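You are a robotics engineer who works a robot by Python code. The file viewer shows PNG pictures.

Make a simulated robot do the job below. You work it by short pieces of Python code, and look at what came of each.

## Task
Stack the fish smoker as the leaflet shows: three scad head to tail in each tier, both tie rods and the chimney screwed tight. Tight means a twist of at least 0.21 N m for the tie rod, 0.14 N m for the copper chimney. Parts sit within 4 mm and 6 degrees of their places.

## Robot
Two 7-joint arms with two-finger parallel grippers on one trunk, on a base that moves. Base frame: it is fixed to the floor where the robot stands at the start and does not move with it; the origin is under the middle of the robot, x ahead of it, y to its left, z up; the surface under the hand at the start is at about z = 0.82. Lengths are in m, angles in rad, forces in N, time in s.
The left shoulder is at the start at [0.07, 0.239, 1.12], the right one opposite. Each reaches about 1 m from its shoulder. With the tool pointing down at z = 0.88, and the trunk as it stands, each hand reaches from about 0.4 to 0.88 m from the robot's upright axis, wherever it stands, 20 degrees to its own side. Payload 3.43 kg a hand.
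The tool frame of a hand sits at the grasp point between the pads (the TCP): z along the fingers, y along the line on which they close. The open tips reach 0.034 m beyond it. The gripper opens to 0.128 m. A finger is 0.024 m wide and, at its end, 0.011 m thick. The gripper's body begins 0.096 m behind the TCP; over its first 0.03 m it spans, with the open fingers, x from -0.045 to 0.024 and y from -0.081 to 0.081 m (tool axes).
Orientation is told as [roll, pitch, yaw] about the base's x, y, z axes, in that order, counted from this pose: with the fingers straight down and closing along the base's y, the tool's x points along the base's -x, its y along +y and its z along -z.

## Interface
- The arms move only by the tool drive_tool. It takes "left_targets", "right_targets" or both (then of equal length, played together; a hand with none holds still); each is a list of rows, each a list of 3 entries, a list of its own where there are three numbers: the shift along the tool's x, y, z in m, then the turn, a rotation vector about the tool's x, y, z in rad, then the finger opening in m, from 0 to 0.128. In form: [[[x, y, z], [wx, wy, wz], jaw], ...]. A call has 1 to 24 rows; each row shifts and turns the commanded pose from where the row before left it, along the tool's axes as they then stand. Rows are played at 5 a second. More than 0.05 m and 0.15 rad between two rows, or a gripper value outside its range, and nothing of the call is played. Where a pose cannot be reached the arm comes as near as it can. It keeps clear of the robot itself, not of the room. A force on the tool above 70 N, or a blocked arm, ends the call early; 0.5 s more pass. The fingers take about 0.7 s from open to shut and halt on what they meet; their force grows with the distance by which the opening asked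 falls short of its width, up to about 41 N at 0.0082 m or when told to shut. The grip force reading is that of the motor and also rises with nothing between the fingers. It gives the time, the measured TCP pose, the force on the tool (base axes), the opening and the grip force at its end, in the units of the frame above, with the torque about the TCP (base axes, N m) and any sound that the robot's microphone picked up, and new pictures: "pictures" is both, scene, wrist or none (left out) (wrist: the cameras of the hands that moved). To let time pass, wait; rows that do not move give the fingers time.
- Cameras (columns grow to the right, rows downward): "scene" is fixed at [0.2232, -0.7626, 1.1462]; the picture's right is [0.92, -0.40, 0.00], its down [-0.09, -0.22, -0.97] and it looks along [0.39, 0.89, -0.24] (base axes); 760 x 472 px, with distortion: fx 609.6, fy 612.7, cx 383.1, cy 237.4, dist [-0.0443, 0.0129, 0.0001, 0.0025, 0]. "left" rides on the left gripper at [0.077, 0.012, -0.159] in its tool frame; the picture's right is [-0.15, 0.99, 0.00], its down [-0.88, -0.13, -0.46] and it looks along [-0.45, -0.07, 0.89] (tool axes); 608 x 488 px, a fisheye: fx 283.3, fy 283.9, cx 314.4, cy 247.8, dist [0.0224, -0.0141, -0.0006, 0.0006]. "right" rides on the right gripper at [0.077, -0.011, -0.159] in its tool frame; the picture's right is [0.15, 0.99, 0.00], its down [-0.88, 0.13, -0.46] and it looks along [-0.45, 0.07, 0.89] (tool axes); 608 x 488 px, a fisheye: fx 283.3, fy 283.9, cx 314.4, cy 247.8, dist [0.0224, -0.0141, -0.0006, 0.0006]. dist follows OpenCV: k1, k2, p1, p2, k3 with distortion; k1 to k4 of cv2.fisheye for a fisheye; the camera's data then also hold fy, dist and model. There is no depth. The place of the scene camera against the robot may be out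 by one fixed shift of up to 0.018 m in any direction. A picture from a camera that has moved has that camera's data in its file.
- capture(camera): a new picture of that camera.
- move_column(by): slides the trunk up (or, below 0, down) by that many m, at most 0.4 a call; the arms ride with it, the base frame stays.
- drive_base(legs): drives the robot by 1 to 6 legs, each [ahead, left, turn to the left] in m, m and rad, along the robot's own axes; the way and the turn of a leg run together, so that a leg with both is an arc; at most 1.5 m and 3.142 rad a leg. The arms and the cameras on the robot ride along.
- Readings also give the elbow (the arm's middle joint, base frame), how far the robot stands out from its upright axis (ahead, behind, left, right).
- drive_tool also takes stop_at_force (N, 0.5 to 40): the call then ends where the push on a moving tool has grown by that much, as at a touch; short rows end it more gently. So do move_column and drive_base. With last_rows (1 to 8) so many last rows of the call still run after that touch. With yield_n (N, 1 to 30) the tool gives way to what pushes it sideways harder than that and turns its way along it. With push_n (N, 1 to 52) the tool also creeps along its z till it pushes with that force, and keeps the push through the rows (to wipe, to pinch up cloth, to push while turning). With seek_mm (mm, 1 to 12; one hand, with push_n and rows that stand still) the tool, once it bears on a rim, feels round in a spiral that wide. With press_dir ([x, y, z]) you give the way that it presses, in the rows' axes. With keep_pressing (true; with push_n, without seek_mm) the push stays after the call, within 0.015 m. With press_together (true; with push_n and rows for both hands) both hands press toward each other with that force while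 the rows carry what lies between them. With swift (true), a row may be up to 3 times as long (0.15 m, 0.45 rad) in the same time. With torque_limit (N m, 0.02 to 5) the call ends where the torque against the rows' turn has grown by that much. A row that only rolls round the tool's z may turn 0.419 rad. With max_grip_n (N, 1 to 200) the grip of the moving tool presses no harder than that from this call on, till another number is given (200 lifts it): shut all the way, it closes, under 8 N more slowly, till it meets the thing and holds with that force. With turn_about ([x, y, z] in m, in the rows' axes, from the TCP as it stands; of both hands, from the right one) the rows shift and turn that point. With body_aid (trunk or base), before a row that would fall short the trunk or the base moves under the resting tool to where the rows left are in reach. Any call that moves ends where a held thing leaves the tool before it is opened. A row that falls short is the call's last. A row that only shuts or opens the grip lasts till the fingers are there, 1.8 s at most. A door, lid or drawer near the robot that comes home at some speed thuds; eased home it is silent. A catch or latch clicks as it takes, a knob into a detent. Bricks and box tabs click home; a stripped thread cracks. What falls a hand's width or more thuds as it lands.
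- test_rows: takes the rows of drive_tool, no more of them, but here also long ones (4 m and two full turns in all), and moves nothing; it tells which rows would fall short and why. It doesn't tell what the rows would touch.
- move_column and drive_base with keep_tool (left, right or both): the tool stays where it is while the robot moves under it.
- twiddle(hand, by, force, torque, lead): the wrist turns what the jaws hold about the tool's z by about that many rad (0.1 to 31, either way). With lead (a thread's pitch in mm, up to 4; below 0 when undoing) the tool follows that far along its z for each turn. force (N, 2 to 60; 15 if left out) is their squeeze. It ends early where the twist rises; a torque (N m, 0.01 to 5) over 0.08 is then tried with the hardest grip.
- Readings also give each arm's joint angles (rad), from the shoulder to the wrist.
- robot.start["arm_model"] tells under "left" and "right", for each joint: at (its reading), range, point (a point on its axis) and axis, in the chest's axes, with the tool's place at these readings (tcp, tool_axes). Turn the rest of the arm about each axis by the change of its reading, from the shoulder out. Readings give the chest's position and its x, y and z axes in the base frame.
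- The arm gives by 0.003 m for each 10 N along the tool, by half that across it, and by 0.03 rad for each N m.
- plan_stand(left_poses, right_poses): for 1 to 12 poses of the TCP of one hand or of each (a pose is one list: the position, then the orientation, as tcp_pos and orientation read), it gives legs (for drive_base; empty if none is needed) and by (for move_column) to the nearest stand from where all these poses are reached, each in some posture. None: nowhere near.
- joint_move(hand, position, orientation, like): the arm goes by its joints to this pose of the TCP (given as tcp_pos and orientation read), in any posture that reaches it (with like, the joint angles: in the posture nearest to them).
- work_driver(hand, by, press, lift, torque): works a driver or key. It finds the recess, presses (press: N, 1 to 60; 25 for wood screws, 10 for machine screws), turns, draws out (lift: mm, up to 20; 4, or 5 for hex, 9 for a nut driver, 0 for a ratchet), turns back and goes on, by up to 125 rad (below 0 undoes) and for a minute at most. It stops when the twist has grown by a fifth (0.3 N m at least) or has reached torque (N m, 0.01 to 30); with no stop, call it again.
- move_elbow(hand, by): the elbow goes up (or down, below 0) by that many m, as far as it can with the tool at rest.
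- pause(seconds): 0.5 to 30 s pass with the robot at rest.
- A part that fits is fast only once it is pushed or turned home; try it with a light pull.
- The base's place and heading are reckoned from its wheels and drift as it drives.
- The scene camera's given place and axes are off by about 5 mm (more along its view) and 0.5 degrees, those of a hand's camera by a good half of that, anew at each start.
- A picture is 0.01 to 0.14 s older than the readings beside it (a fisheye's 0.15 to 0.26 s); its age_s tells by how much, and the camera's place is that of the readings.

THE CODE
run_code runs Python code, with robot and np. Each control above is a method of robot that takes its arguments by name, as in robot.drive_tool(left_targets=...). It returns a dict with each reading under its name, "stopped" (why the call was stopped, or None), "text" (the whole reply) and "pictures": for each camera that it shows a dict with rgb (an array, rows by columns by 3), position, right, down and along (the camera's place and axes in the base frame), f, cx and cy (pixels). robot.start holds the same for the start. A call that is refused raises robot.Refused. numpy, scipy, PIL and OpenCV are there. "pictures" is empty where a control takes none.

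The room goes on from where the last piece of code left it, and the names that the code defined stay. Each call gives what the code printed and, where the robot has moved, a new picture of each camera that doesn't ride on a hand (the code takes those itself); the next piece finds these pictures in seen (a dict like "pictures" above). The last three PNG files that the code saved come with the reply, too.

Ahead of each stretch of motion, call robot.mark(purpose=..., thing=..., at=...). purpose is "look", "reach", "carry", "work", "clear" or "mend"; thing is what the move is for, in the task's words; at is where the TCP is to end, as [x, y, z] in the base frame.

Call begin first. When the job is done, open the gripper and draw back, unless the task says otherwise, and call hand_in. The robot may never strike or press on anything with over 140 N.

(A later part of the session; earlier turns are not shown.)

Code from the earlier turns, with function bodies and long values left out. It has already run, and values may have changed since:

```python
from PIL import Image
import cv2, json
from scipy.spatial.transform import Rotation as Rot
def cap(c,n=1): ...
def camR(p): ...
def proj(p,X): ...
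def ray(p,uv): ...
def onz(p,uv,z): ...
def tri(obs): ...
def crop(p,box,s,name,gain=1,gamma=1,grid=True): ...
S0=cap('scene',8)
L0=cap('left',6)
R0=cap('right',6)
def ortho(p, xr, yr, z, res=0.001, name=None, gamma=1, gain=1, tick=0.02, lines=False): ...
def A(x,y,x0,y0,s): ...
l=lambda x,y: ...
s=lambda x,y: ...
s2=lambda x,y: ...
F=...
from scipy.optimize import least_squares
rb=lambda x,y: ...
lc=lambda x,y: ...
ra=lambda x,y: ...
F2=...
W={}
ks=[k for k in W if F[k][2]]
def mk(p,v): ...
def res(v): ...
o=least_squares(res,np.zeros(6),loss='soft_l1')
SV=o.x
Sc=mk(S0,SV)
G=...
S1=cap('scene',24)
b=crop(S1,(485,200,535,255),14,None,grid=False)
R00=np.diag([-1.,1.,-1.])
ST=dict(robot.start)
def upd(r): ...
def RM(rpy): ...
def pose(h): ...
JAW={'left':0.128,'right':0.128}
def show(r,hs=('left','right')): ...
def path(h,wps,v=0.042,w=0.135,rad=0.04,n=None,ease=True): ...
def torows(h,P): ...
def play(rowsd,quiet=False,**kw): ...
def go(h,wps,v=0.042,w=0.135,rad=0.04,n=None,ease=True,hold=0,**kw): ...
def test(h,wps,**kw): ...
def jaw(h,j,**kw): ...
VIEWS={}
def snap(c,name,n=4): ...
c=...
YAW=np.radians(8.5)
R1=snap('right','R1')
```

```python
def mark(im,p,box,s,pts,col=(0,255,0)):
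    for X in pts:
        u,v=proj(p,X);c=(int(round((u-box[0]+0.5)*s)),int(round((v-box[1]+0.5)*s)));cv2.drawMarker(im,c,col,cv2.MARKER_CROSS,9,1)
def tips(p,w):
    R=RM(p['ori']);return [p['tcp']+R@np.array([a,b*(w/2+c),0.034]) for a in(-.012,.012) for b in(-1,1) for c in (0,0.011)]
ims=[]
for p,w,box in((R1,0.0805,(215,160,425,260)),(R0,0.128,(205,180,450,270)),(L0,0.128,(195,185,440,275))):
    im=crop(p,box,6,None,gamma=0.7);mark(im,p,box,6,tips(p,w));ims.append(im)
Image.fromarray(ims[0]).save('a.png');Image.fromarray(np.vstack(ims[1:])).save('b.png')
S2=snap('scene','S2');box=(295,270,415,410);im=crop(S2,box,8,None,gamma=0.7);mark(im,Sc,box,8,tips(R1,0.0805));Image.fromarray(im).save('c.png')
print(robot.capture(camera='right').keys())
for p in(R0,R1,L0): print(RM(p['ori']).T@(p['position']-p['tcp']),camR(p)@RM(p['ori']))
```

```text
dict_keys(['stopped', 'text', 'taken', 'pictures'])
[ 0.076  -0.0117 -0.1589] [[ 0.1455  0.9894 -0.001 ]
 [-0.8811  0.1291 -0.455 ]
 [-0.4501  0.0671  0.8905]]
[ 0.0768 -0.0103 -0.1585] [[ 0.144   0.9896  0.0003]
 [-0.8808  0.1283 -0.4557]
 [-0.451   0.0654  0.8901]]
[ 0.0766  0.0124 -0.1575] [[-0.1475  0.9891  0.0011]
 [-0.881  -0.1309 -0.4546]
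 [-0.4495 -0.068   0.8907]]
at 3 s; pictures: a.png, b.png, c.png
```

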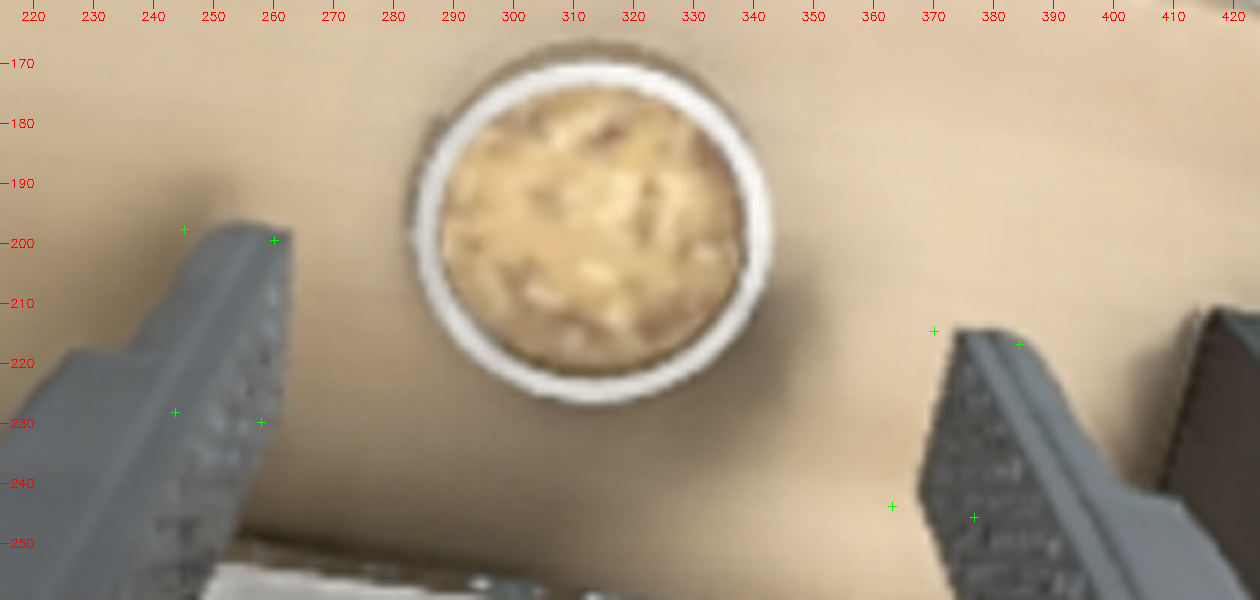

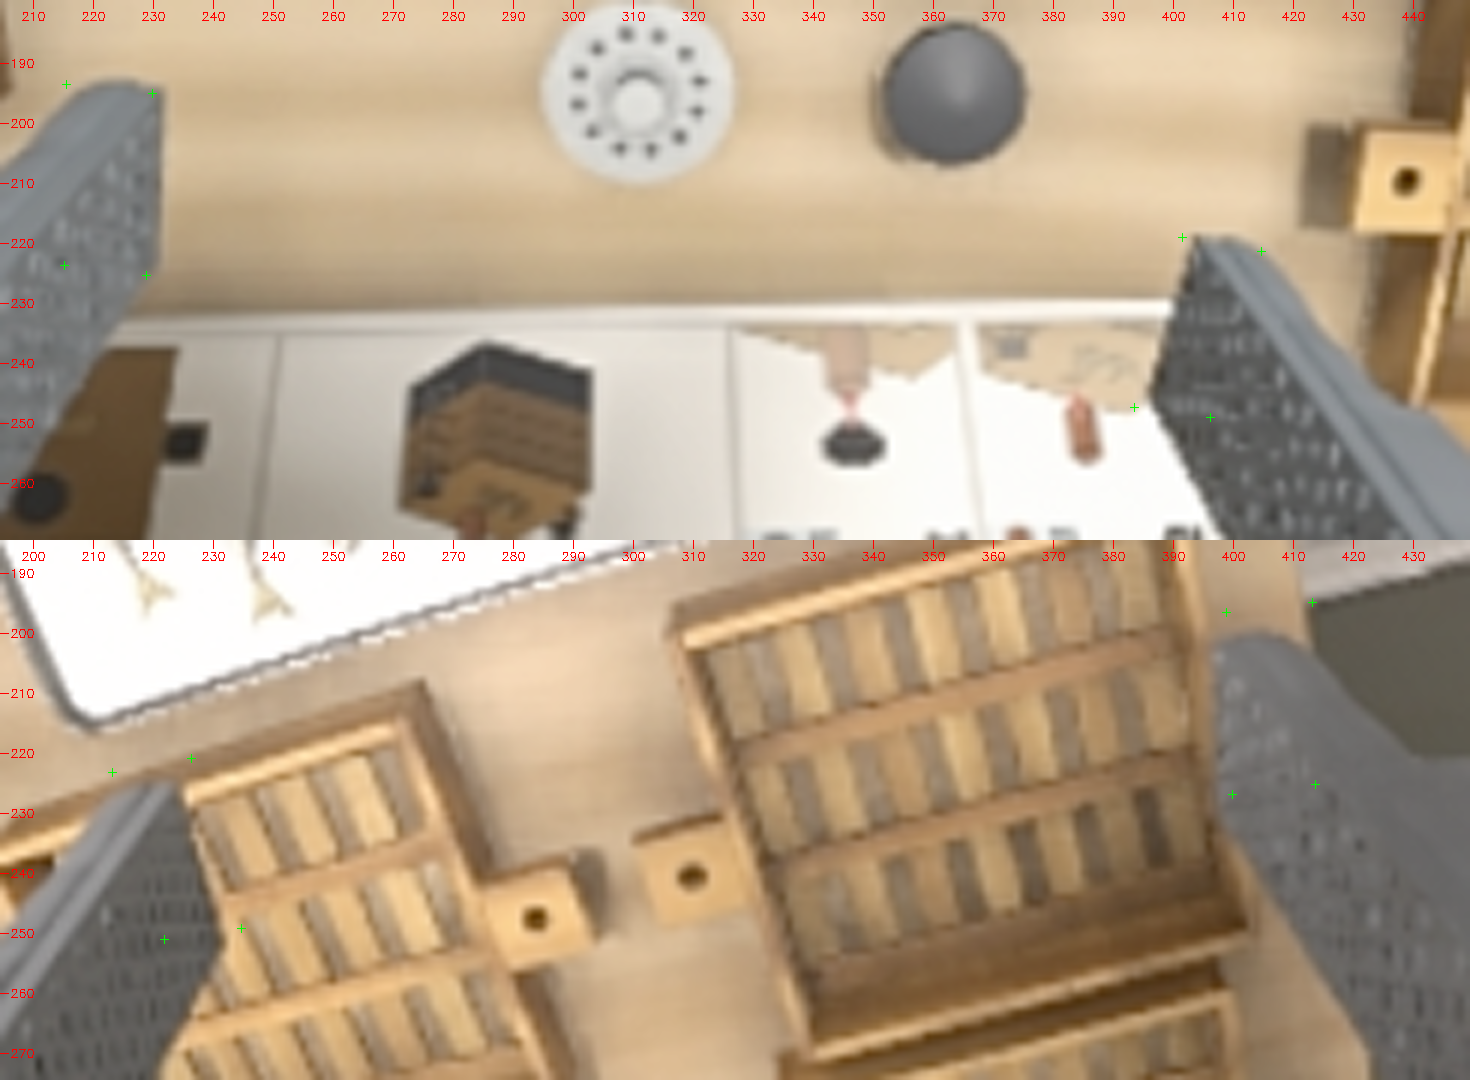

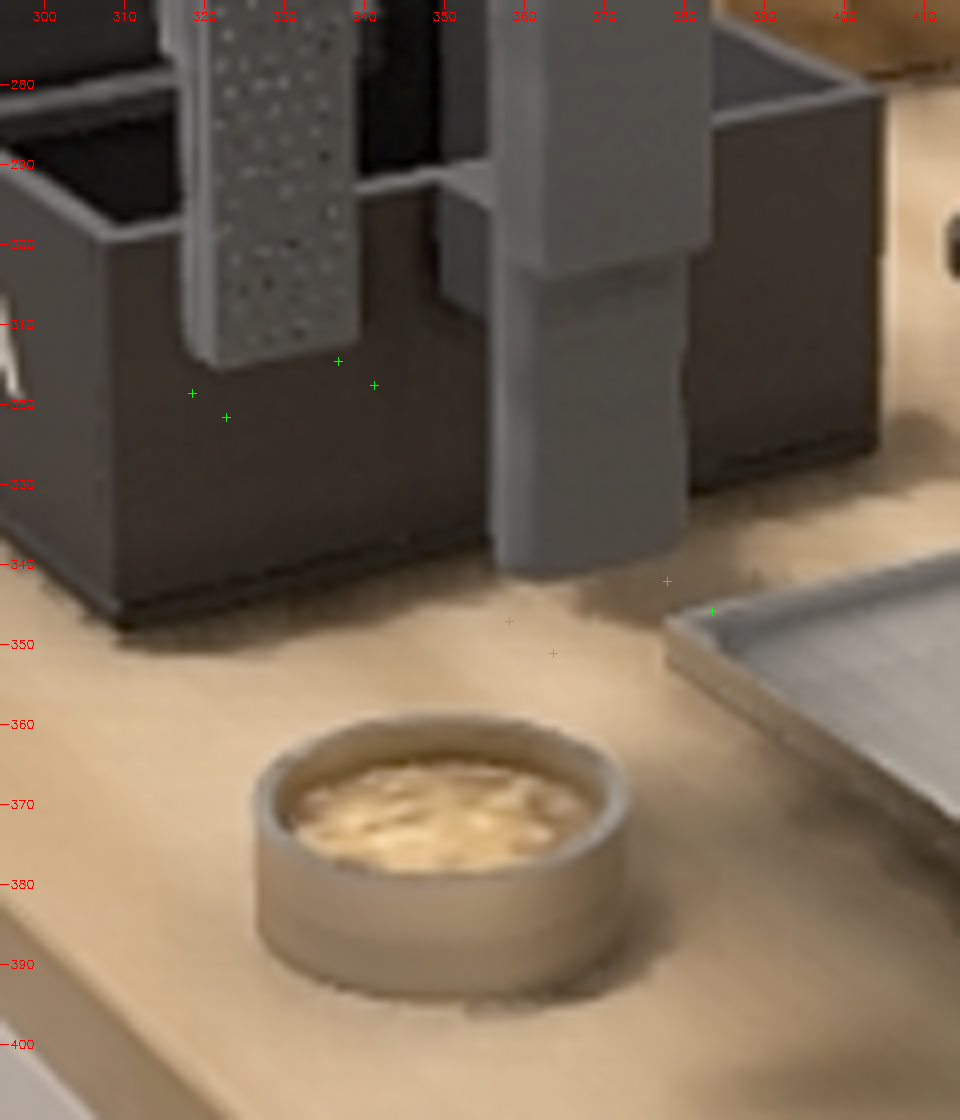

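```python
crop(R1,(390,190,600,345),7,'a.png',gamma=0.6)
crop(R1,(100,115,370,325),5,'b.png',gamma=0.8)
a=crop(S1,(385,85,490,150),10,None,gamma=0.6);Image.fromarray(a).save('c.png')
```

```text
at 3 s; pictures: a.png, b.png, c.png
```

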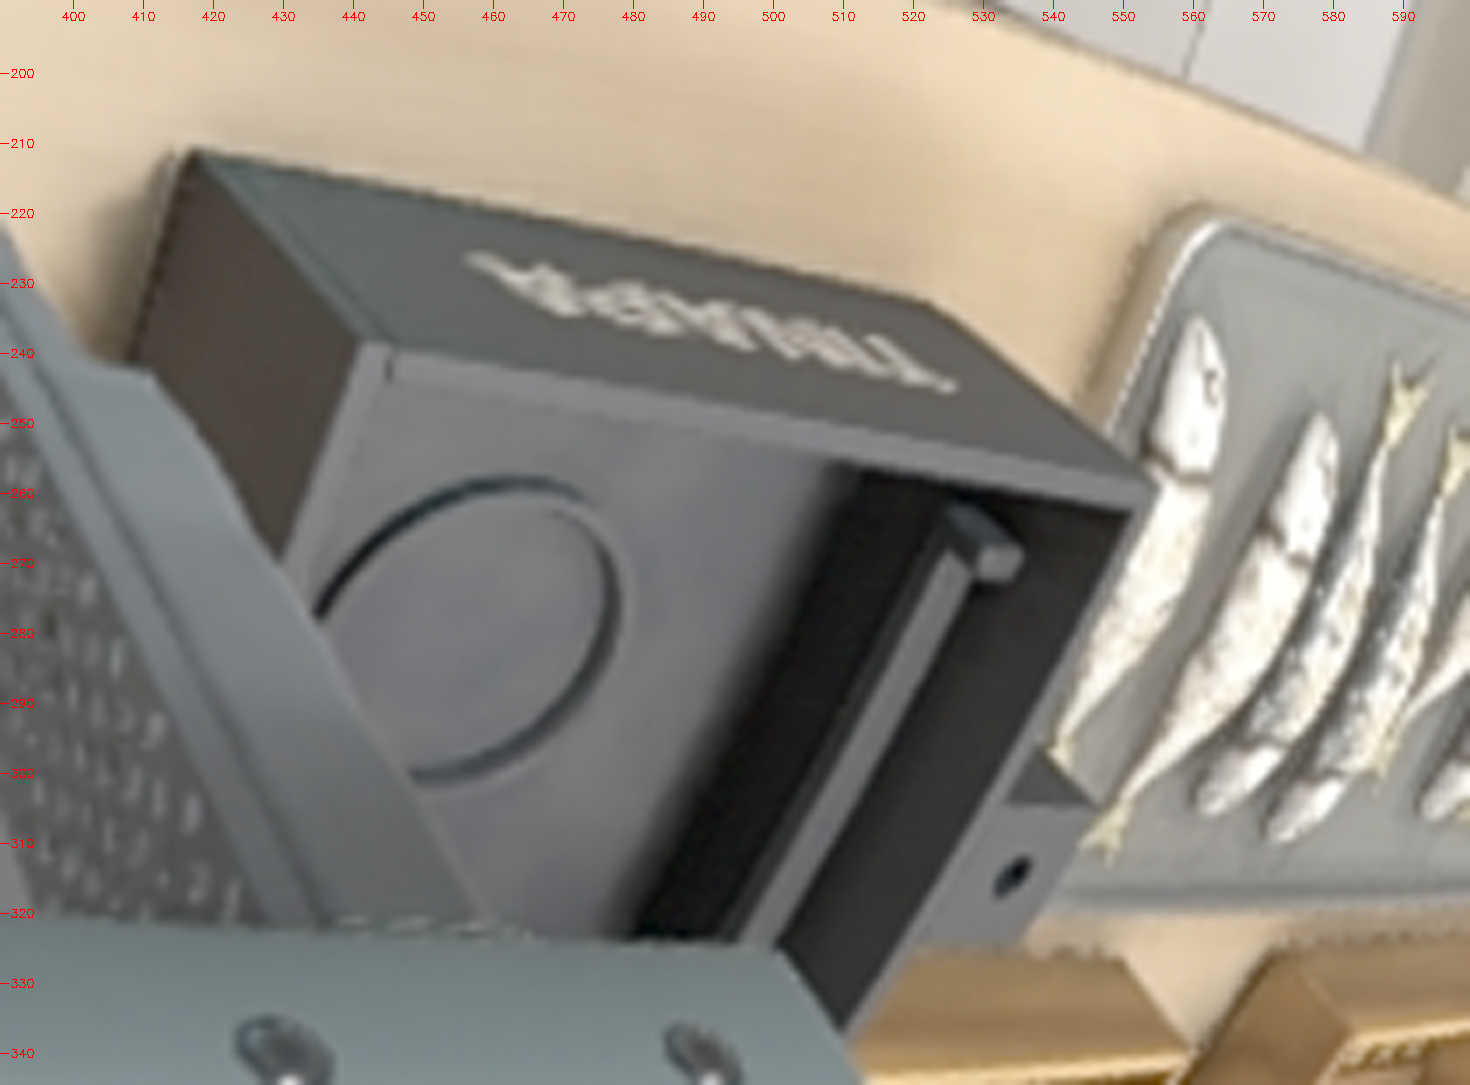

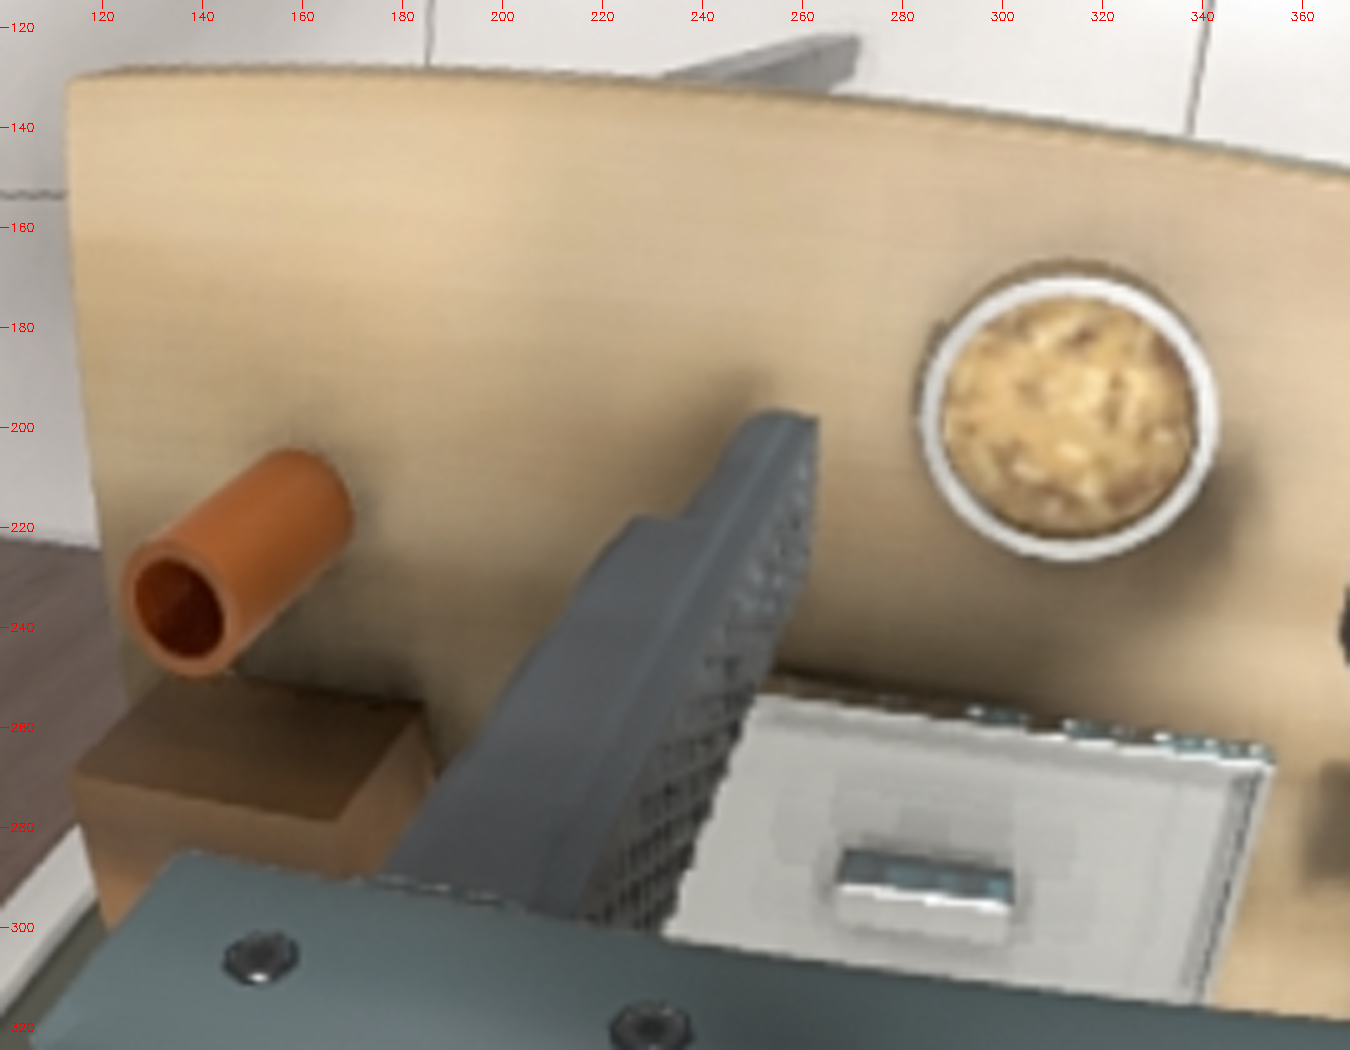

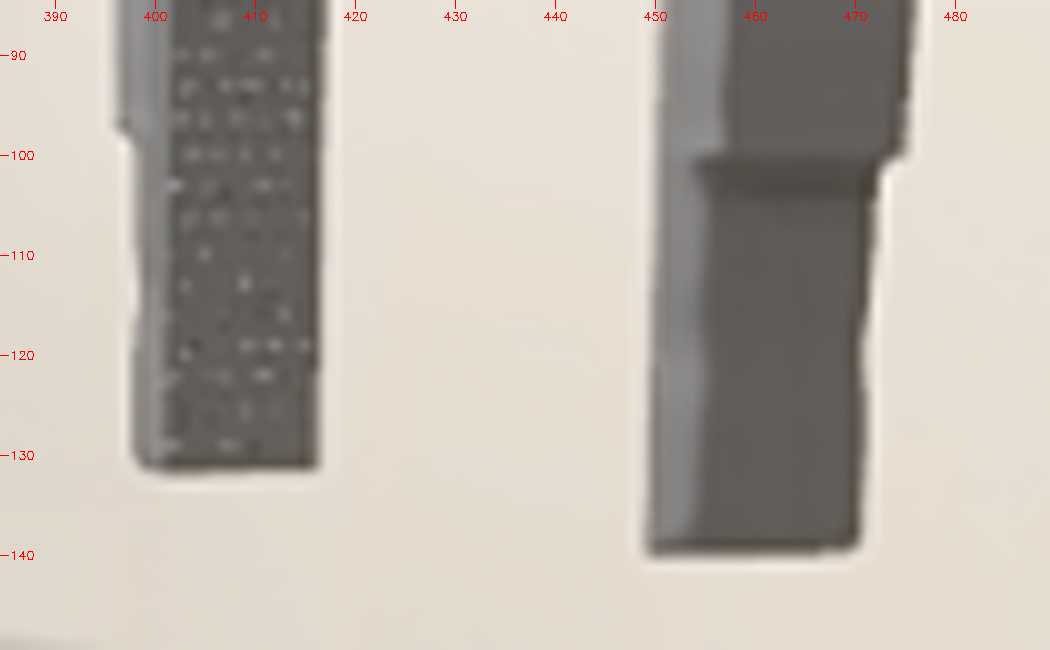

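```python
OBS={}   # feature -> {view: uv}
def ob(f,v,uv): OBS.setdefault(f,{})[v]=np.array(uv,float)
for k,(a,b,c) in F.items():
    if k=='traynearR': c=None
    if a: ob(k,'R0',a)
    if b: ob(k,'L0',b)
    if c: ob(k,'S0',c)
for k,(a,c) in G.items(): ob(k,'R0',a);ob(k,'S0',c)
a1=lambda x,y:A(x,y,390,190,7);b1=lambda x,y:A(x,y,100,115,5)
ob('nearR','R1',a1(362,342));ob('nearL','R1',a1(1160,484));ob('holeL','R1',a1(1012,878))
ob('cup','R1',b1(1069,417));ob('chimtop','R1',b1(178,607));ob('blknearR','R1',b1(72,773));ob('blknearL','R1',b1(335,821));ob('blocknearLb','R1',b1(423,704));ob('traynearL','R1',b1(1276,761));ob('handletop','R1',b1(922,912))
ob('tblnearR','R1',b1(66,82));ob('tblnearR','R0',ra(205,98));ob('tblnearR','L0',(77/2-.25,440/2-.25))
ob('tblnearL','L0',(762/2-.25,125/2-.25));ob('tblnearL','S0',s(6,311))
ob('nearRb','R1',a1(193,148));ob('nearRb','R0',r_:=A(218,186,320,45,8));ob('nearRb','S0',s(748,797))
ob('nearLb','R1',a1(930,300));ob('nearLb','L0',l(803,97));ob('nearLb','S0',s(527,614))
ob('postLn','R1',a1(999,562));ob('postLn','R0',A(1011,349,320,45,8))
ob('postLf','R0',A(973,851,320,45,8));ob('postLf','S0',s(900,402))
ob('postRn','R0',A(303,273,320,45,8));ob('postRn','L0',l(355,442))
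ob('postRf','R0',A(291,804,320,45,8));ob('postRf','L0',l(519,766))
# finger pad corners: (camera view, hand view, sx, sy, opening, uv)
FO=[]
fa=lambda x,y:A(x,y,215,160,6);fb=lambda x,y:A(x,y,205,180,6);fl=lambda x,y:A(x,y-540,195,185,6)
FO+=[('R1','R1',1,-1,.0803,fa(292,230)),('R1','R1',1,1,.0803,fa(956,329)),('R1','R1',-1,1,.0803,fa(917,492)),('R1','R1',-1,-1,.0803,fa(278,408))]
FO+=[('R0','R0',1,-1,.128,fb(165,88)),('R0','R0',1,1,.128,fb(1196,236)),('R0','R0',-1,1,.128,fb(1149,394)),('R0','R0',-1,-1,.128,fb(160,264))]
FO+=[('L0','L0',1,-1,.128,fl(176,781)),('L0','L0',-1,-1,.128,fl(224,942)),('L0','L0',1,1,.128,fl(1213,638)),('L0','L0',-1,1,.128,fl(1217,808))]
sa=lambda x,y:A(x,y,295,270,8);sb=lambda x,y:A(x,y,385,85,10)
FO+=[('S0','R1',1,1,.0803,sa(218,369)),('S0','R1',-1,1,.0803,sa(360,341)),('S0','R1',1,-1,.0803,sa(493,566))]
FO+=[('S0','R0',1,1,.128,sb(166,473)),('S0','R0',-1,1,.128,sb(319,469)),('S0','R0',1,-1,.128,sb(645,555))]
def nominal(h):
    vs=[p for p in VIEWS.values() if p['cam']==h]
    t=np.mean([RM(p['ori']).T@(p['position']-p['tcp']) for p in vs],0)
    Rr=Rot.from_matrix([RM(p['ori']).T@camR(p).T for p in vs]).mean().as_matrix()
    return t,Rr
def toolpose(p):
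    t,Rr=NOM[p['cam']]
    Rc=camR(p).T@Rr.T; pc=p['position']-Rc@t
    R=Rot.from_matrix([Rc,RM(p['ori'])]).mean(weights=[WC,1-WC]).as_matrix()
    return WC*pc+(1-WC)*p['tcp'],R
WC=0.5
CAL={'left':np.zeros(6),'right':np.zeros(6),'scene':np.zeros(6)};VN={};PAD=np.array([0.0115,0.034])
def camfrom(p,pos,Rc):
    q=dict(p);q['position']=pos;q['right'],q['down'],q['along']=Rc.T;return q
def tp(name,vn=None):
    p=VIEWS[name];pos,R=TP[name] if name in TP else toolpose(p)
    n=(VN if vn is None else vn).get(name,np.zeros(6))
    return pos+n[:3],Rot.from_rotvec(n[3:]).as_matrix()@R
def cam(name,cal=None,vn=None):
    cal=cal or CAL;p=VIEWS[name];c=cal[p['cam']]
    if p['cam']=='scene': return mk(p,c)
    pos,R=tp(name,vn);t,Rr=NOM[p['cam']]
    return camfrom(p,pos+R@(t+c[:3]),R@Rot.from_rotvec(c[3:]).as_matrix()@Rr)
EXTRA=[]
def BA(verbose=True):
    global NOM,TP,CAL,VN,PAD
    NOM={h:nominal(h) for h in('left','right')}
    TP={n:toolpose(p) for n,p in VIEWS.items() if p['cam']!='scene'}
    fs=[f for f in OBS if len(OBS[f])>=2]
    vs=sorted({v for f in fs for v in OBS[f] if VIEWS[v]['cam']!='scene'}|{x[1] for x in FO})
    allv=sorted({v for f in fs for v in OBS[f]}|{x[0] for x in FO})
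    X0=[tri([(cam(v),uv) for v,uv in OBS[f].items()])[0] for f in fs]
    x0=np.r_[CAL['left'],CAL['right'],CAL['scene'],PAD,np.zeros(6*len(vs)),np.ravel(X0)]
    idx={v:([i for i,f in enumerate(fs) if v in OBS[f]]) for v in allv}
    uvs={v:np.array([OBS[fs[i]][v] for i in idx[v]]) for v in allv}
    def unp(x):
        cal={'left':x[:6],'right':x[6:12],'scene':x[12:18]};vn={v:x[20+6*i:26+6*i] for i,v in enumerate(vs)}
        return cal,x[18:20],vn,x[20+6*len(vs):].reshape(-1,3)
    def rs(x):
        cal,pad,vn,X=unp(x);C={v:cam(v,cal,vn) for v in allv};o=[]
        for v in allv:
            if idx[v]:o.append(((proj(C[v],X[idx[v]])-uvs[v])/0.4).ravel())
        for v,hv,sx,sy,w,uv in FO:
            pos,R=tp(hv,vn);o.append((proj(C[v],pos+R@np.array([sx*pad[0],sy*w/2,pad[1]]))-uv)/0.6)
        for h in('left','right'):o+=[cal[h][:3]/0.0025,cal[h][3:]/0.005]
        o+=[cal['scene'][:3]/0.012,cal['scene'][3:]/0.008,(pad-[0.0118,0.034])/[0.0005,0.0005]]
        for v in vs:o+=[vn[v][:3]/0.0004,vn[v][3:]/0.0008]
        D=dict(zip(fs,X))
        for e in EXTRA:o.append(np.atleast_1d(e(D)))
        return np.concatenate(o)
    o=least_squares(rs,x0,loss='soft_l1',f_scale=2,x_scale=0.001,max_nfev=25)
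    CAL,PAD,VN,X=unp(o.x)
    for f,x in zip(fs,X):W[f]=x
    print('cal',CAL,PAD,'rms',np.sqrt(np.mean(o.fun**2)))
    for f in fs:
        e={v:np.round(proj(cam(v),W[f])-uv,1).tolist() for v,uv in OBS[f].items()}
        if verbose or max(np.abs(list(e.values())).ravel())>1.2:print(f,W[f],e)
    if verbose:
        for v,hv,sx,sy,w,uv in FO:
            pos,R=tp(hv);print(v,hv,np.round(proj(cam(v),pos+R@np.array([sx*PAD[0],sy*w/2,PAD[1]]))-uv,1),end='; ')
import time;t=time.time();BA();print(time.time()-t)
```

```text
cal {'left': array([ 0.0016,  0.0024,  0.0011,  0.0017,  0.0012, -0.0021]), 'right': array([ 0.0001, -0.002 , -0.0012,  0.0009, -0.0056, -0.0005]), 'scene': array([ 0.0035,  0.022 ,  0.0064, -0.0099, -0.0027, -0.0076])} [0.0115 0.034 ] rms 0.7726723260397287
holeR [ 0.5092 -0.0445  0.8891] {'R0': [0.0, -0.3], 'L0': [0.2, 0.1], 'S0': [0.2, -0.1]}
holeL [0.4819 0.137  0.8884] {'R0': [-0.0, -0.1], 'L0': [0.1, 0.2], 'S0': [0.5, -0.3], 'R1': [0.2, -0.5]}
nearR [ 0.4342 -0.0404  0.8886] {'R0': [-0.4, 0.2], 'L0': [-0.2, 0.1], 'S0': [-0.4, 0.4], 'R1': [0.3, 0.3]}
nearL [0.4115 0.1111 0.8878] {'R0': [-0.3, -0.1], 'L0': [0.1, -0.3], 'S0': [-0.2, 0.0], 'R1': [-0.0, 0.4]}
farL [0.5572 0.1337 0.8876] {'R0': [-0.1, -0.7], 'L0': [0.4, -0.1], 'S0': [0.5, -0.3]}
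farR [ 0.5808 -0.0185  0.8883] {'R0': [-0.2, -0.1], 'L0': [0.3, -0.0], 'S0': [-0.0, -0.2]}
T1holeL [0.6031 0.3318 0.8592] {'R0': [0.0, -0.3], 'L0': [0.1, 0.0], 'S0': [0.3, -0.1]}
T1holeR [0.6307 0.1503 0.8602] {'R0': [0.2, -0.2], 'S0': [0.2, -0.0]}
T1nearR [0.5555 0.1538 0.8593] {'R0': [0.0, 0.3], 'L0': [-0.2, -0.3]}
T1nearL [0.5327 0.3049 0.8594] {'R0': [0.2, 0.4], 'L0': [-0.2, -0.5], 'S0': [0.2, 0.1]}
T1farL [0.6788 0.3278 0.8589] {'R0': [0.3, 0.0], 'L0': [-0.1, 0.1], 'S0': [0.0, 0.3]}
T1farR [0.7016 0.1771 0.8576] {'R0': [0.0, 0.2], 'L0': [-0.2, 1.1], 'S0': [-0.7, 0.5]}
T2holeR [0.5961 0.382  0.8588] {'R0': [-0.3, 0.3], 'L0': [-0.0, 0.1], 'S0': [-0.5, -0.0]}
T2holeL [0.5688 0.5633 0.8583] {'R0': [-0.3, 0.2], 'S0': [-0.3, -0.1]}
T2nearR [0.5206 0.3893 0.8576] {'R0': [0.7, 0.5], 'L0': [-0.4, 0.3], 'S0': [-0.5, 0.9]}
T2nearL [0.4979 0.5387 0.8573] {'R0': [0.3, 0.2], 'L0': [-0.1, -0.2], 'S0': [0.1, 0.1]}
T2farL [0.6439 0.5582 0.8585] {'R0': [-0.4, -0.4], 'L0': [0.2, 0.2], 'S0': [-0.0, -0.2]}
T2farR [0.6673 0.4083 0.8593] {'R0': [0.1, -0.0], 'L0': [0.0, -0.6], 'S0': [0.6, -0.3]}
T3holeR [0.7596 0.3935 0.8585] {'R0': [0.1, -0.0], 'L0': [-0.0, -0.1], 'S0': [0.2, -0.1]}
T3holeL [0.7315 0.5742 0.859 ] {'R0': [0.0, 0.1], 'L0': [-0.0, -0.1]}
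T3nearR [0.6854 0.3973 0.8566] {'R0': [-0.0, -0.2], 'L0': [0.1, 0.2]}
T3nearL [0.663  0.5517 0.8565] {'R0': [0.2, -0.1], 'L0': [-0.0, 0.2], 'S0': [0.0, 0.1]}
T3farR [0.8308 0.419  0.8589] {'R0': [-0.2, 0.2], 'S0': [-0.3, 0.0]}
T3farL [0.8089 0.5721 0.8583] {'R0': [-0.1, 0.1], 'S0': [-0.1, 0.0]}
LidholeL [0.7659 0.3562 0.8302] {'R0': [0.0, 0.2], 'L0': [-0.0, -0.2]}
captop [0.6332 0.0196 0.85  ] {'R0': [0.4, 0.6], 'L0': [-2.1, 1.3], 'S0': [-0.7, 1.2]}
covertop [ 0.6523 -0.0646  0.8357] {'R0': [-0.2, -0.3], 'L0': [0.5, 0.1], 'S0': [0.1, -0.2]}
cup [ 0.4497 -0.1455  0.8376] {'R0': [-0.4, -0.2], 'L0': [0.2, -0.2], 'S0': [-0.1, 0.1], 'R1': [0.0, 0.3]}
trayfarR [ 0.62   -0.2081  0.8256] {'R0': [0.0, 0.1], 'L0': [-0.1, -0.1]}
traynearR [ 0.5328 -0.2186  0.8288] {'R0': [0.0, 0.2], 'L0': [-0.2, -0.2]}
blocknearLb [ 0.5586 -0.267   0.821 ] {'R0': [-0.1, -0.2], 'L0': [0.3, -0.4], 'S0': [0.2, -0.2], 'R1': [0.0, -0.0]}
chimtop [ 0.5143 -0.2979  0.8782] {'R0': [0.3, -0.7], 'S0': [0.1, 0.1], 'R1': [-0.1, 0.3]}
rod1top [ 0.5907 -0.2928  0.9785] {'R0': [-0.1, 0.2], 'S0': [-0.1, 0.1]}
rod2top [ 0.6491 -0.2837  0.9789] {'R0': [-0.4, 0.5], 'S0': [-0.4, 0.2]}
rod1hole [ 0.5929 -0.2968  0.8705] {'R0': [0.1, -0.1], 'S0': [0.1, -0.0]}
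rod2hole [ 0.6519 -0.2878  0.8705] {'R0': [0.1, -0.1], 'S0': [0.1, -0.0]}
blknearR [ 0.5695 -0.3342  0.8697] {'R0': [0.3, 0.2], 'S0': [-0.1, 0.1], 'R1': [-0.3, 0.0]}
blknearL [ 0.5583 -0.2667  0.87  ] {'R0': [0.1, 0.2], 'S0': [-0.1, 0.0], 'R1': [-0.2, 0.0]}
blkfarL [ 0.675  -0.2504  0.8708] {'R0': [-0.3, 0.4], 'S0': [-0.3, 0.1]}
blkfarR [ 0.6852 -0.3179  0.871 ] {'R0': [-0.0, 0.1], 'S0': [-0.0, 0.0]}
trayfarL [ 0.6    -0.0691  0.827 ] {'R0': [0.3, -0.5], 'S0': [0.5, -0.1]}
traynearL [ 0.5126 -0.0802  0.8262] {'R0': [-0.1, 0.3], 'S0': [0.0, -0.1], 'R1': [0.1, -0.2]}
handletop [ 0.5663 -0.1441  0.8366] {'R0': [-0.2, 0.1], 'S0': [-0.0, -0.0], 'R1': [0.1, -0.0]}
tblnearR [ 0.4353 -0.3752  0.8178] {'R1': [0.1, -0.2], 'R0': [0.1, 0.2], 'L0': [-0.3, 0.4]}
tblnearL [0.2949 0.5498 0.8146] {'L0': [0.0, -0.2], 'S0': [0.2, 0.0]}
nearRb [ 0.4346 -0.0393  0.8213] {'R1': [-0.2, 0.1], 'R0': [0.5, -0.9], 'S0': [0.4, 0.1]}
nearLb [0.4113 0.1109 0.8215] {'R1': [-0.1, 0.0], 'L0': [0.1, 0.1], 'S0': [-0.2, -0.1]}
postLn [0.4373 0.1059 0.8705] {'R1': [0.0, -0.0], 'R0': [-0.0, 0.0]}
postLf [0.5341 0.1206 0.87  ] {'R0': [-0.0, 0.0], 'S0': [-0.0, -0.0]}
postRn [ 0.4574 -0.027   0.8716] {'R0': [-0.0, -0.1], 'L0': [0.1, 0.1]}
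postRf [ 0.5533 -0.0127  0.8719] {'R0': [0.0, 0.1], 'L0': [-0.1, -0.1]}
R1 R1 [1.2 0.3]; R1 R1 [-0.6 -0.9]; R1 R1 [-0.8 -0.3]; R1 R1 [ 1.2 -0.3]; R0 R0 [0.4 0.2]; R0 R0 [-0.7 -0.5]; R0 R0 [-0.7  0.1]; R0 R0 [ 0.3 -0.2]; L0 L0 [ 0.2 -0.2]; L0 L0 [ 0.1 -0. ]; L0 L0 [-0.1 -0.3]; L0 L0 [0.1 0.5]; S0 R1 [0.3 0.2]; S0 R1 [-0. -0.]; S0 R1 [ 0.3 -0.3]; S0 R0 [-0.  -1.1]; S0 R0 [ 0.1 -1.1]; S0 R0 [ 0.2 -1.3]; 3.4910576343536377
at 3 s; pictures: none, as the robot has not moved
```

```python
def orth(p,c,half,z,res=0.0003,yaw=None,gamma=1,gain=1,tick=0.01,rects=(),circs=(),pts=(),ret=False):
    """view from above in a frame at c turned by yaw; up=+u(x), left=+v(y); ticks in mm"""
    yaw=YAW if yaw is None else yaw
    hu,hv=(half,half) if np.isscalar(half) else half
    us=np.arange(hu,-hu-1e-9,-res);vs=np.arange(hv,-hv-1e-9,-res);V,U=np.meshgrid(vs,us)
    cs,sn=np.cos(yaw),np.sin(yaw)
    Wd=np.stack([c[0]+cs*U-sn*V,c[1]+sn*U+cs*V,np.full_like(U,z)],-1)
    uv=proj(p,Wd).astype(np.float32);im=cv2.remap(p['rgb'],uv[...,0],uv[...,1],cv2.INTER_CUBIC)
    if ret: return im,us,vs
    im=(np.clip(im/255.*gain,0,1)**gamma*255).astype(np.uint8)
    px=lambda u,v:(int(round((hv-v)/res)),int(round((hu-u)/res)))
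    for u in np.arange(np.ceil(-hu/tick)*tick,hu,tick):
        y=px(u,0)[1];cv2.line(im,(0,y),(8,y),(255,0,0),1);cv2.putText(im,'%.0f'%(u*1000),(10,y+4),0,0.35,(255,0,0),1)
    for v in np.arange(np.ceil(-hv/tick)*tick,hv,tick):
        x=px(0,v)[0];cv2.line(im,(x,0),(x,8),(255,0,0),1);cv2.putText(im,'%.0f'%(v*1000),(x-10,20),0,0.35,(255,0,0),1)
    cv2.drawMarker(im,px(0,0),(255,0,0),cv2.MARKER_CROSS,11,1)
    for u0,u1,v0,v1 in rects: cv2.rectangle(im,px(u0,v0),px(u1,v1),(0,255,0),1)
    for u,v,rr in circs: cv2.circle(im,px(u,v),int(round(rr/res)),(0,255,0),1)
    for u,v in pts: cv2.drawMarker(im,px(u,v),(0,255,0),cv2.MARKER_CROSS,9,1)
    return im
def save(n,im): Image.fromarray(im).save(n)
BC=(W['holeR']+W['holeL'])/2;d=W['holeL']-W['holeR'];YAW=np.arctan2(-d[0],d[1]);print(BC,np.degrees(YAW),np.linalg.norm(d))
def B(u,v,z,c=None,yaw=None):
    c=BC if c is None else c;yaw=YAW if yaw is None else yaw
    return np.array([c[0]+np.cos(yaw)*u-np.sin(yaw)*v,c[1]+np.sin(yaw)*u+np.cos(yaw)*v,z])
def toB(X,c=None,yaw=None):
    c=BC if c is None else c;yaw=YAW if yaw is None else yaw
    d=np.asarray(X)[:2]-c[:2];return np.array([np.cos(yaw)*d[0]+np.sin(yaw)*d[1],-np.sin(yaw)*d[0]+np.cos(yaw)*d[1],X[2] if len(X)>2 else 0])
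for k in('nearR','nearL','farL','farR','postLn','postLf','postRn','postRf'):print(k,toB(W[k]))
save('a.png',np.hstack([orth(cam(v),BC,0.045,0.826,0.0002,gamma=0.6,circs=[(0,0,0.029),(0,0,0.032)]) for v in('R0','R1','L0')]))
save('b.png',np.hstack([orth(cam(v),W['cup'],0.045,0.8376,0.0002,circs=[(0,0,0.028)]) for v in('R0','R1','S0')]))
```

```text
[0.4955 0.0463 0.8888] 8.578710260893915 0.18350416381948254
nearR [-0.0736 -0.0766  0.8886]
nearL [-0.0735  0.0766  0.8878]
farL [0.074  0.0772 0.8876]
farR [ 0.0746 -0.0767  0.8883]
postLn [-0.0487  0.0677  0.8705]
postLf [0.0492 0.0677 0.87  ]
postRn [-0.0486 -0.0667  0.8716]
postRf [ 0.0483 -0.0669  0.8719]
at 3 s; pictures: a.png, b.png
```

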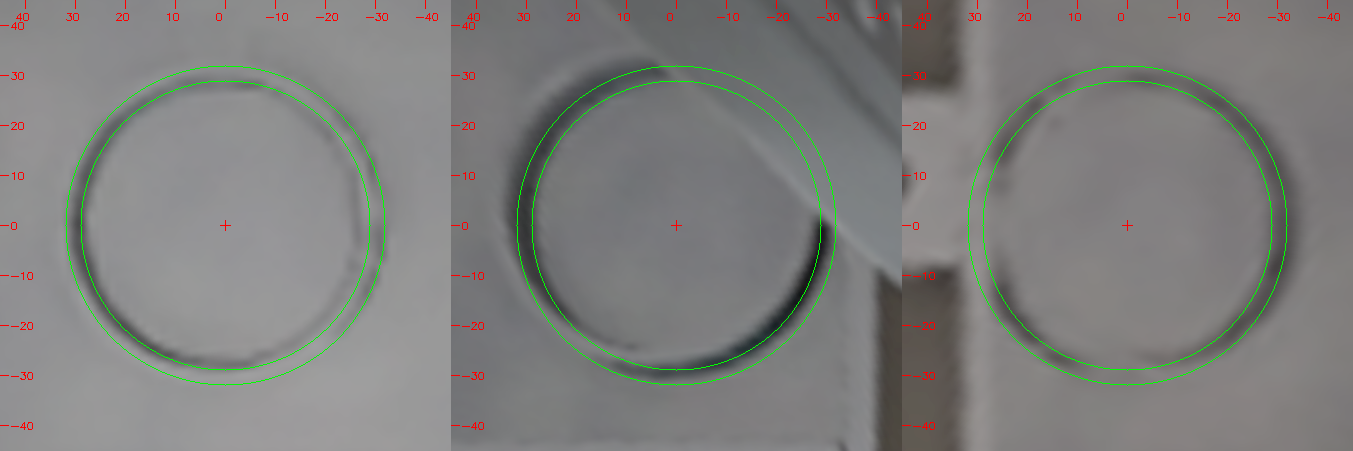

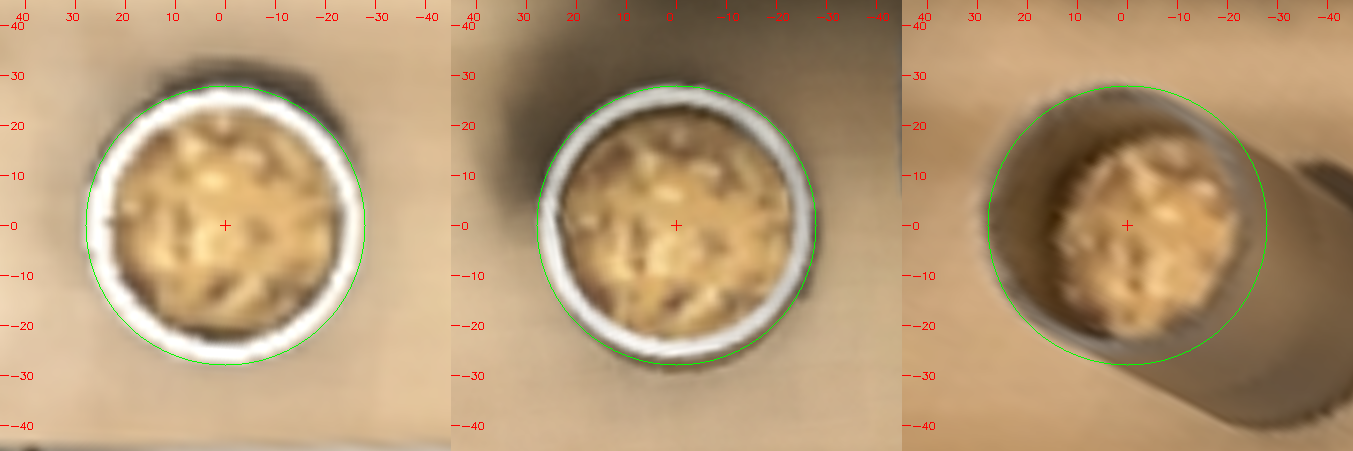

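```python
def best(h):
    """tool pose from both readings"""
    p=cap(h,1);p['tcp'],p['ori']=pose(h);p['cam']=h
    t,Rr=NOM[h];Rc=camR(p).T@Rr.T;pc=p['position']-Rc@t
    return pc,Rot.from_matrix(Rc@R00).as_euler('xyz')
robot.mark(purpose='reach',thing='chip pan',at=[0.4497,-0.1455,0.860])
r=go('right',[([0.4497,-0.1455,0.860],YAW,0.070)],v=0.025)
print(best('right'))
r=jaw('right',0.0,max_grip_n=20)
print(best('right'))
R2=snap('right','R2');crop(R2,(220,150,420,290),6,'a.png',gamma=0.8)
```

```text
t 4.7 stopped None
  right [0.448, -0.1452, 0.8647] [-0.014, 0.003, 0.147] F [-1.7, -0.8, 15.8] T [-0.57, -0.06, -0.04] w 0.0694 0.3 q [1.618, 0.667, -1.679, 2.278, -1.597, 1.499, -1.677] el [0.4279, -0.4784, 1.1333]
  | right joints allow a turn about the tool's z of: [4.712, -1.222]
(array([ 0.4474, -0.1437,  0.8655]), array([-0.0141,  0.0006,  0.1488]))
t 9.9 stopped None
  right [0.4488, -0.143, 0.8663] [-0.006, 0.0, 0.148] F [-1.3, 2.2, 14.8] T [-0.06, 0.11, -0.16] w 0.0099 19.2 q [1.632, 0.67, -1.689, 2.281, -1.59, 1.48, -1.679] el [0.4257, -0.4802, 1.1335]
  | right joints allow a turn about the tool's z of: [4.712, -1.222]
(array([ 0.4479, -0.1428,  0.8661]), array([-0.0024, -0.0018,  0.1486]))
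at 12 s; pictures: scene, a.png
```

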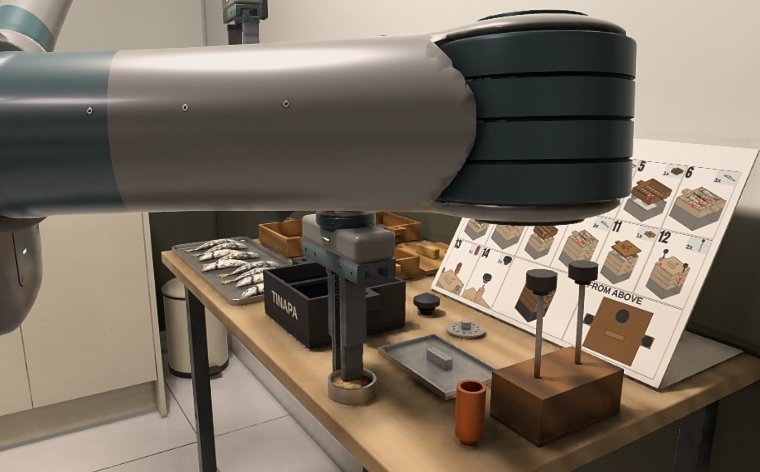

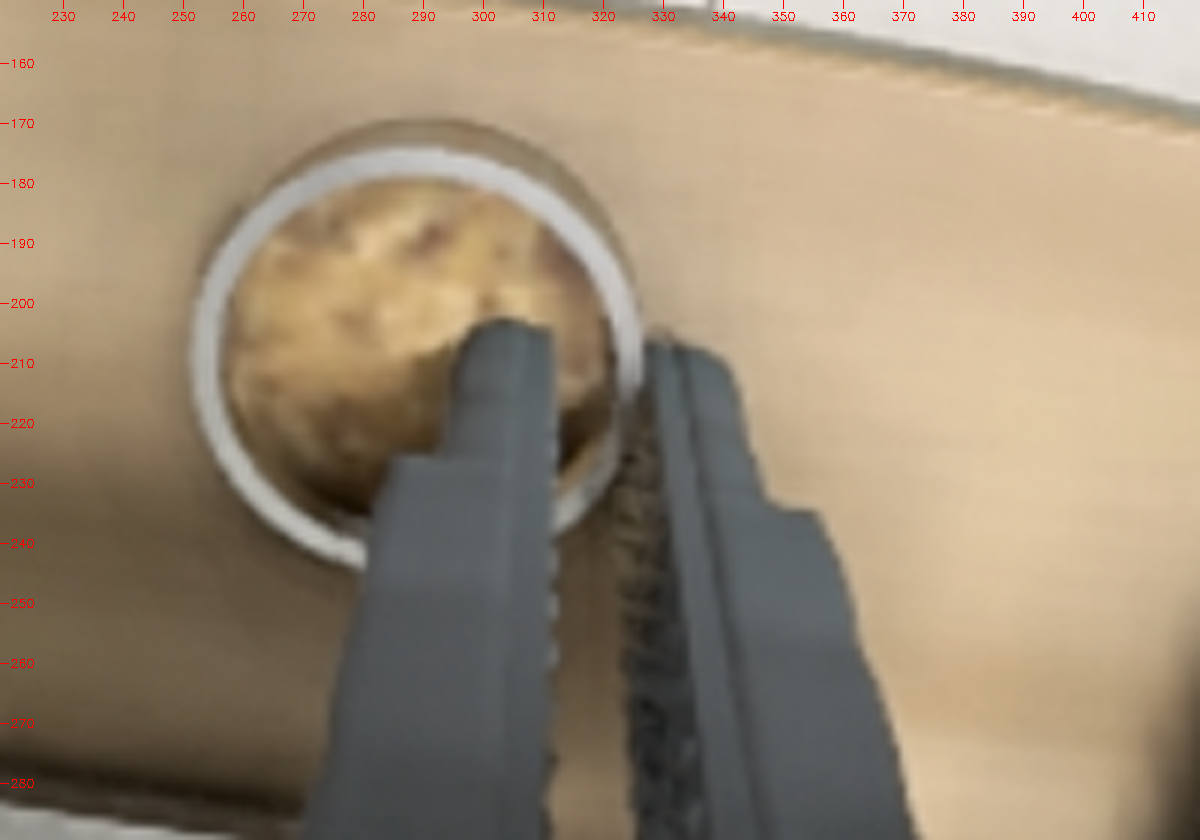

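```python
S3=snap('scene','S3');
a=crop(S3,(310,340,400,420),7,None,gamma=0.8);b=crop(S2,(310,340,400,420),7,None,gamma=0.8);save('a.png',np.hstack([b,a]))
save('b.png',np.hstack([orth(cam(v),W['cup'],0.06,0.8376,0.0002,circs=[(0,0,0.0273)]) for v in('R2','S3')]))
print(ST['text'])
print(torows('right',path('right',[([0.4497,-0.1455,0.925],YAW,0.070)],v=0.025)))
```

```text
time_s: 9.9
left_tcp_pos: [0.4533, 0.4107, 1.172]
left_orientation: [-0.002, 0.001, 0.002]
left_contact_force: [0.1, 0.1, -0.4]
left_mean force: [-0.07, -0.01, -0.03]
left_torque: [0.01, 0.0, -0.04]
left_width: 0.1279
left_finger_force: 0.0
left_joint angles: [-0.201, 2.236, 0.522, 1.881, 2.265, -1.587, 0.564]
left_elbow: [0.1531, 0.5692, 1.3834]
right_tcp_pos: [0.4488, -0.143, 0.8663]
right_orientation: [-0.006, 0.0, 0.148]
right_contact_force: [-1.3, 2.2, 14.8]
right_mean force: [-0.69, 1.02, 15.2]
right_torque: [-0.06, 0.11, -0.16]
right_width: 0.0099
right_finger_force: 19.2
right_joint angles: [1.632, 0.67, -1.689, 2.281, -1.59, 1.48, -1.679]
right_elbow: [0.4257, -0.4802, 1.1335]
right joints allow a turn about the tool's z of: [4.712, -1.222]
trunk travel left (down, up): [-0.6, 0.34]
robot x, y, heading: [0.0008, -0.0002, 0.001]
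stands out: [0.51, 0.299, 0.657, 0.551]
chest position: [0.0017, 0.0008, 1.1162]
chest axes: [[1.0, 0.0, -0.0021], [0.0, 1.0, -0.0013], [0.0021, 0.0013, 1.0]]
[[[-9.723076128910347e-05, -0.0005514048668016439, -0.010940956323882917], [-0.0011186440581350849, -1.7515334276235108e-06, -0.0003219297587792346], 0.013050847457627123], [[-0.00017649886672033055, -0.0009803577542805354, -0.01989375663873333], [-0.002033898247013956, -2.261969106456883e-06, -0.0005853311971555672], 0.03677966101694916], [[-0.00017598184601438175, -0.0009399970358410006, -0.01989570914393267], [-0.0020338982470139567, -1.0714611188601385e-06, -0.0005853345870857593], 0.060508474576271204], [[-7.018590600555252e-05, -0.0003598528509695987, -0.007959031906246073], [-0.0008135593183173672, -9.524102511529974e-08, -0.00023413417382773177], 0.07]]
at 16 s; pictures: a.png, b.png
```

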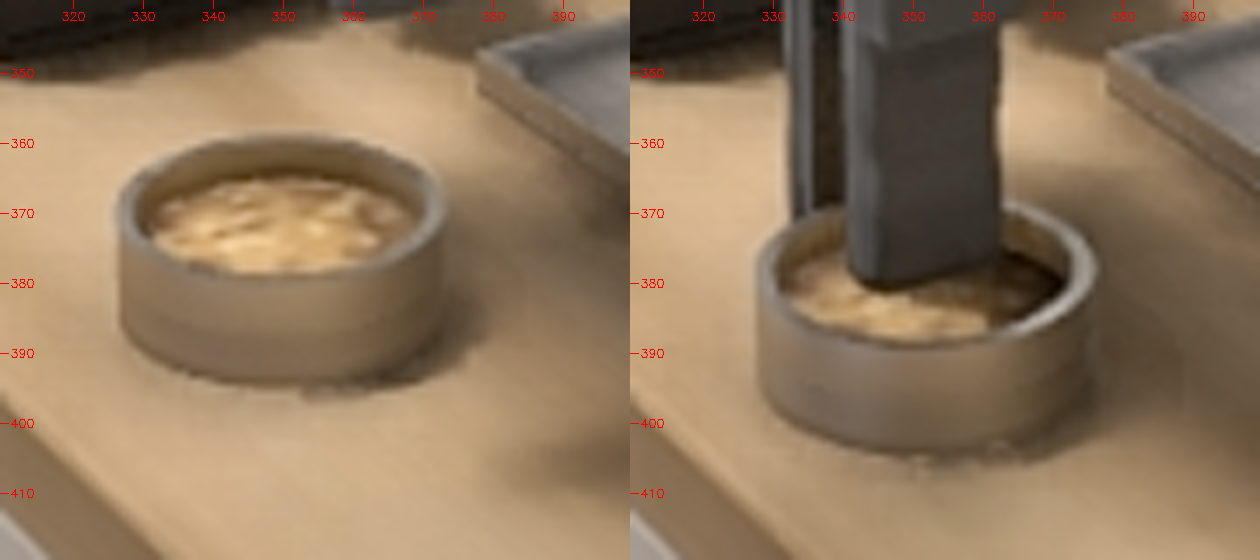

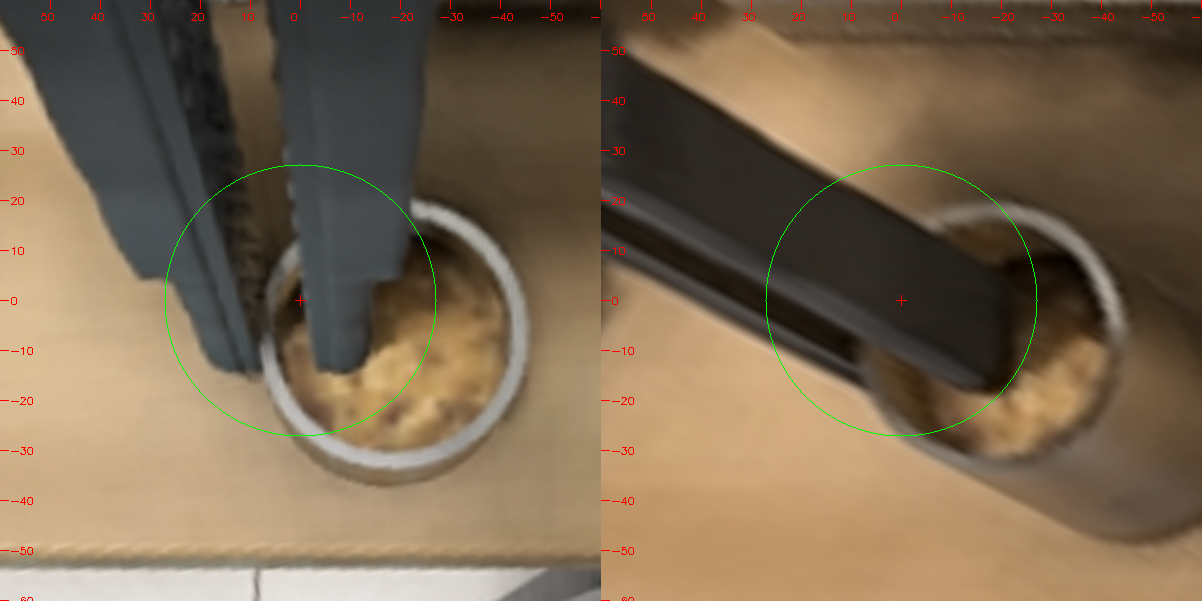

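```python
cupc=B(-0.0065,-0.019,0.8376,c=W['cup']);print(cupc)
robot.mark(purpose='mend',thing='chip pan',at=[cupc[0],cupc[1],0.885])
r=play({'right':[[[0,0,-0.004],[0,0,0],0.018],[[0,0,0],[0,0,0],0.018],[[0,0,0],[0,0,0],0.018],[[0,0,-0.010],[0,0,0],0.018],[[0,0,-0.010],[0,0,0],0.018]]})
print(best('right'))
R3=snap('right','R3');S4=snap('scene','S4')
save('b.png',np.hstack([orth(cam(v),cupc,0.06,0.8376,0.0002,circs=[(0,0,0.0273)]) for v in('R3','S4')]))
```

```text
[ 0.4461 -0.1653  0.8376]
t 17.9 stopped None
  right [0.4483, -0.1436, 0.8852] [0.0, 0.008, 0.149] F [0.1, -0.1, 0.1] T [0.04, -0.03, -0.01] w 0.0177 0.1 q [1.662, 0.674, -1.66, 2.278, -1.534, 1.499, -1.689] el [0.4234, -0.4834, 1.1471]
  | right joints allow a turn about the tool's z of: [4.712, -1.222]
(array([ 0.4478, -0.1439,  0.8848]), array([0.0012, 0.0058, 0.151 ]))
at 18 s; pictures: scene, b.png
```

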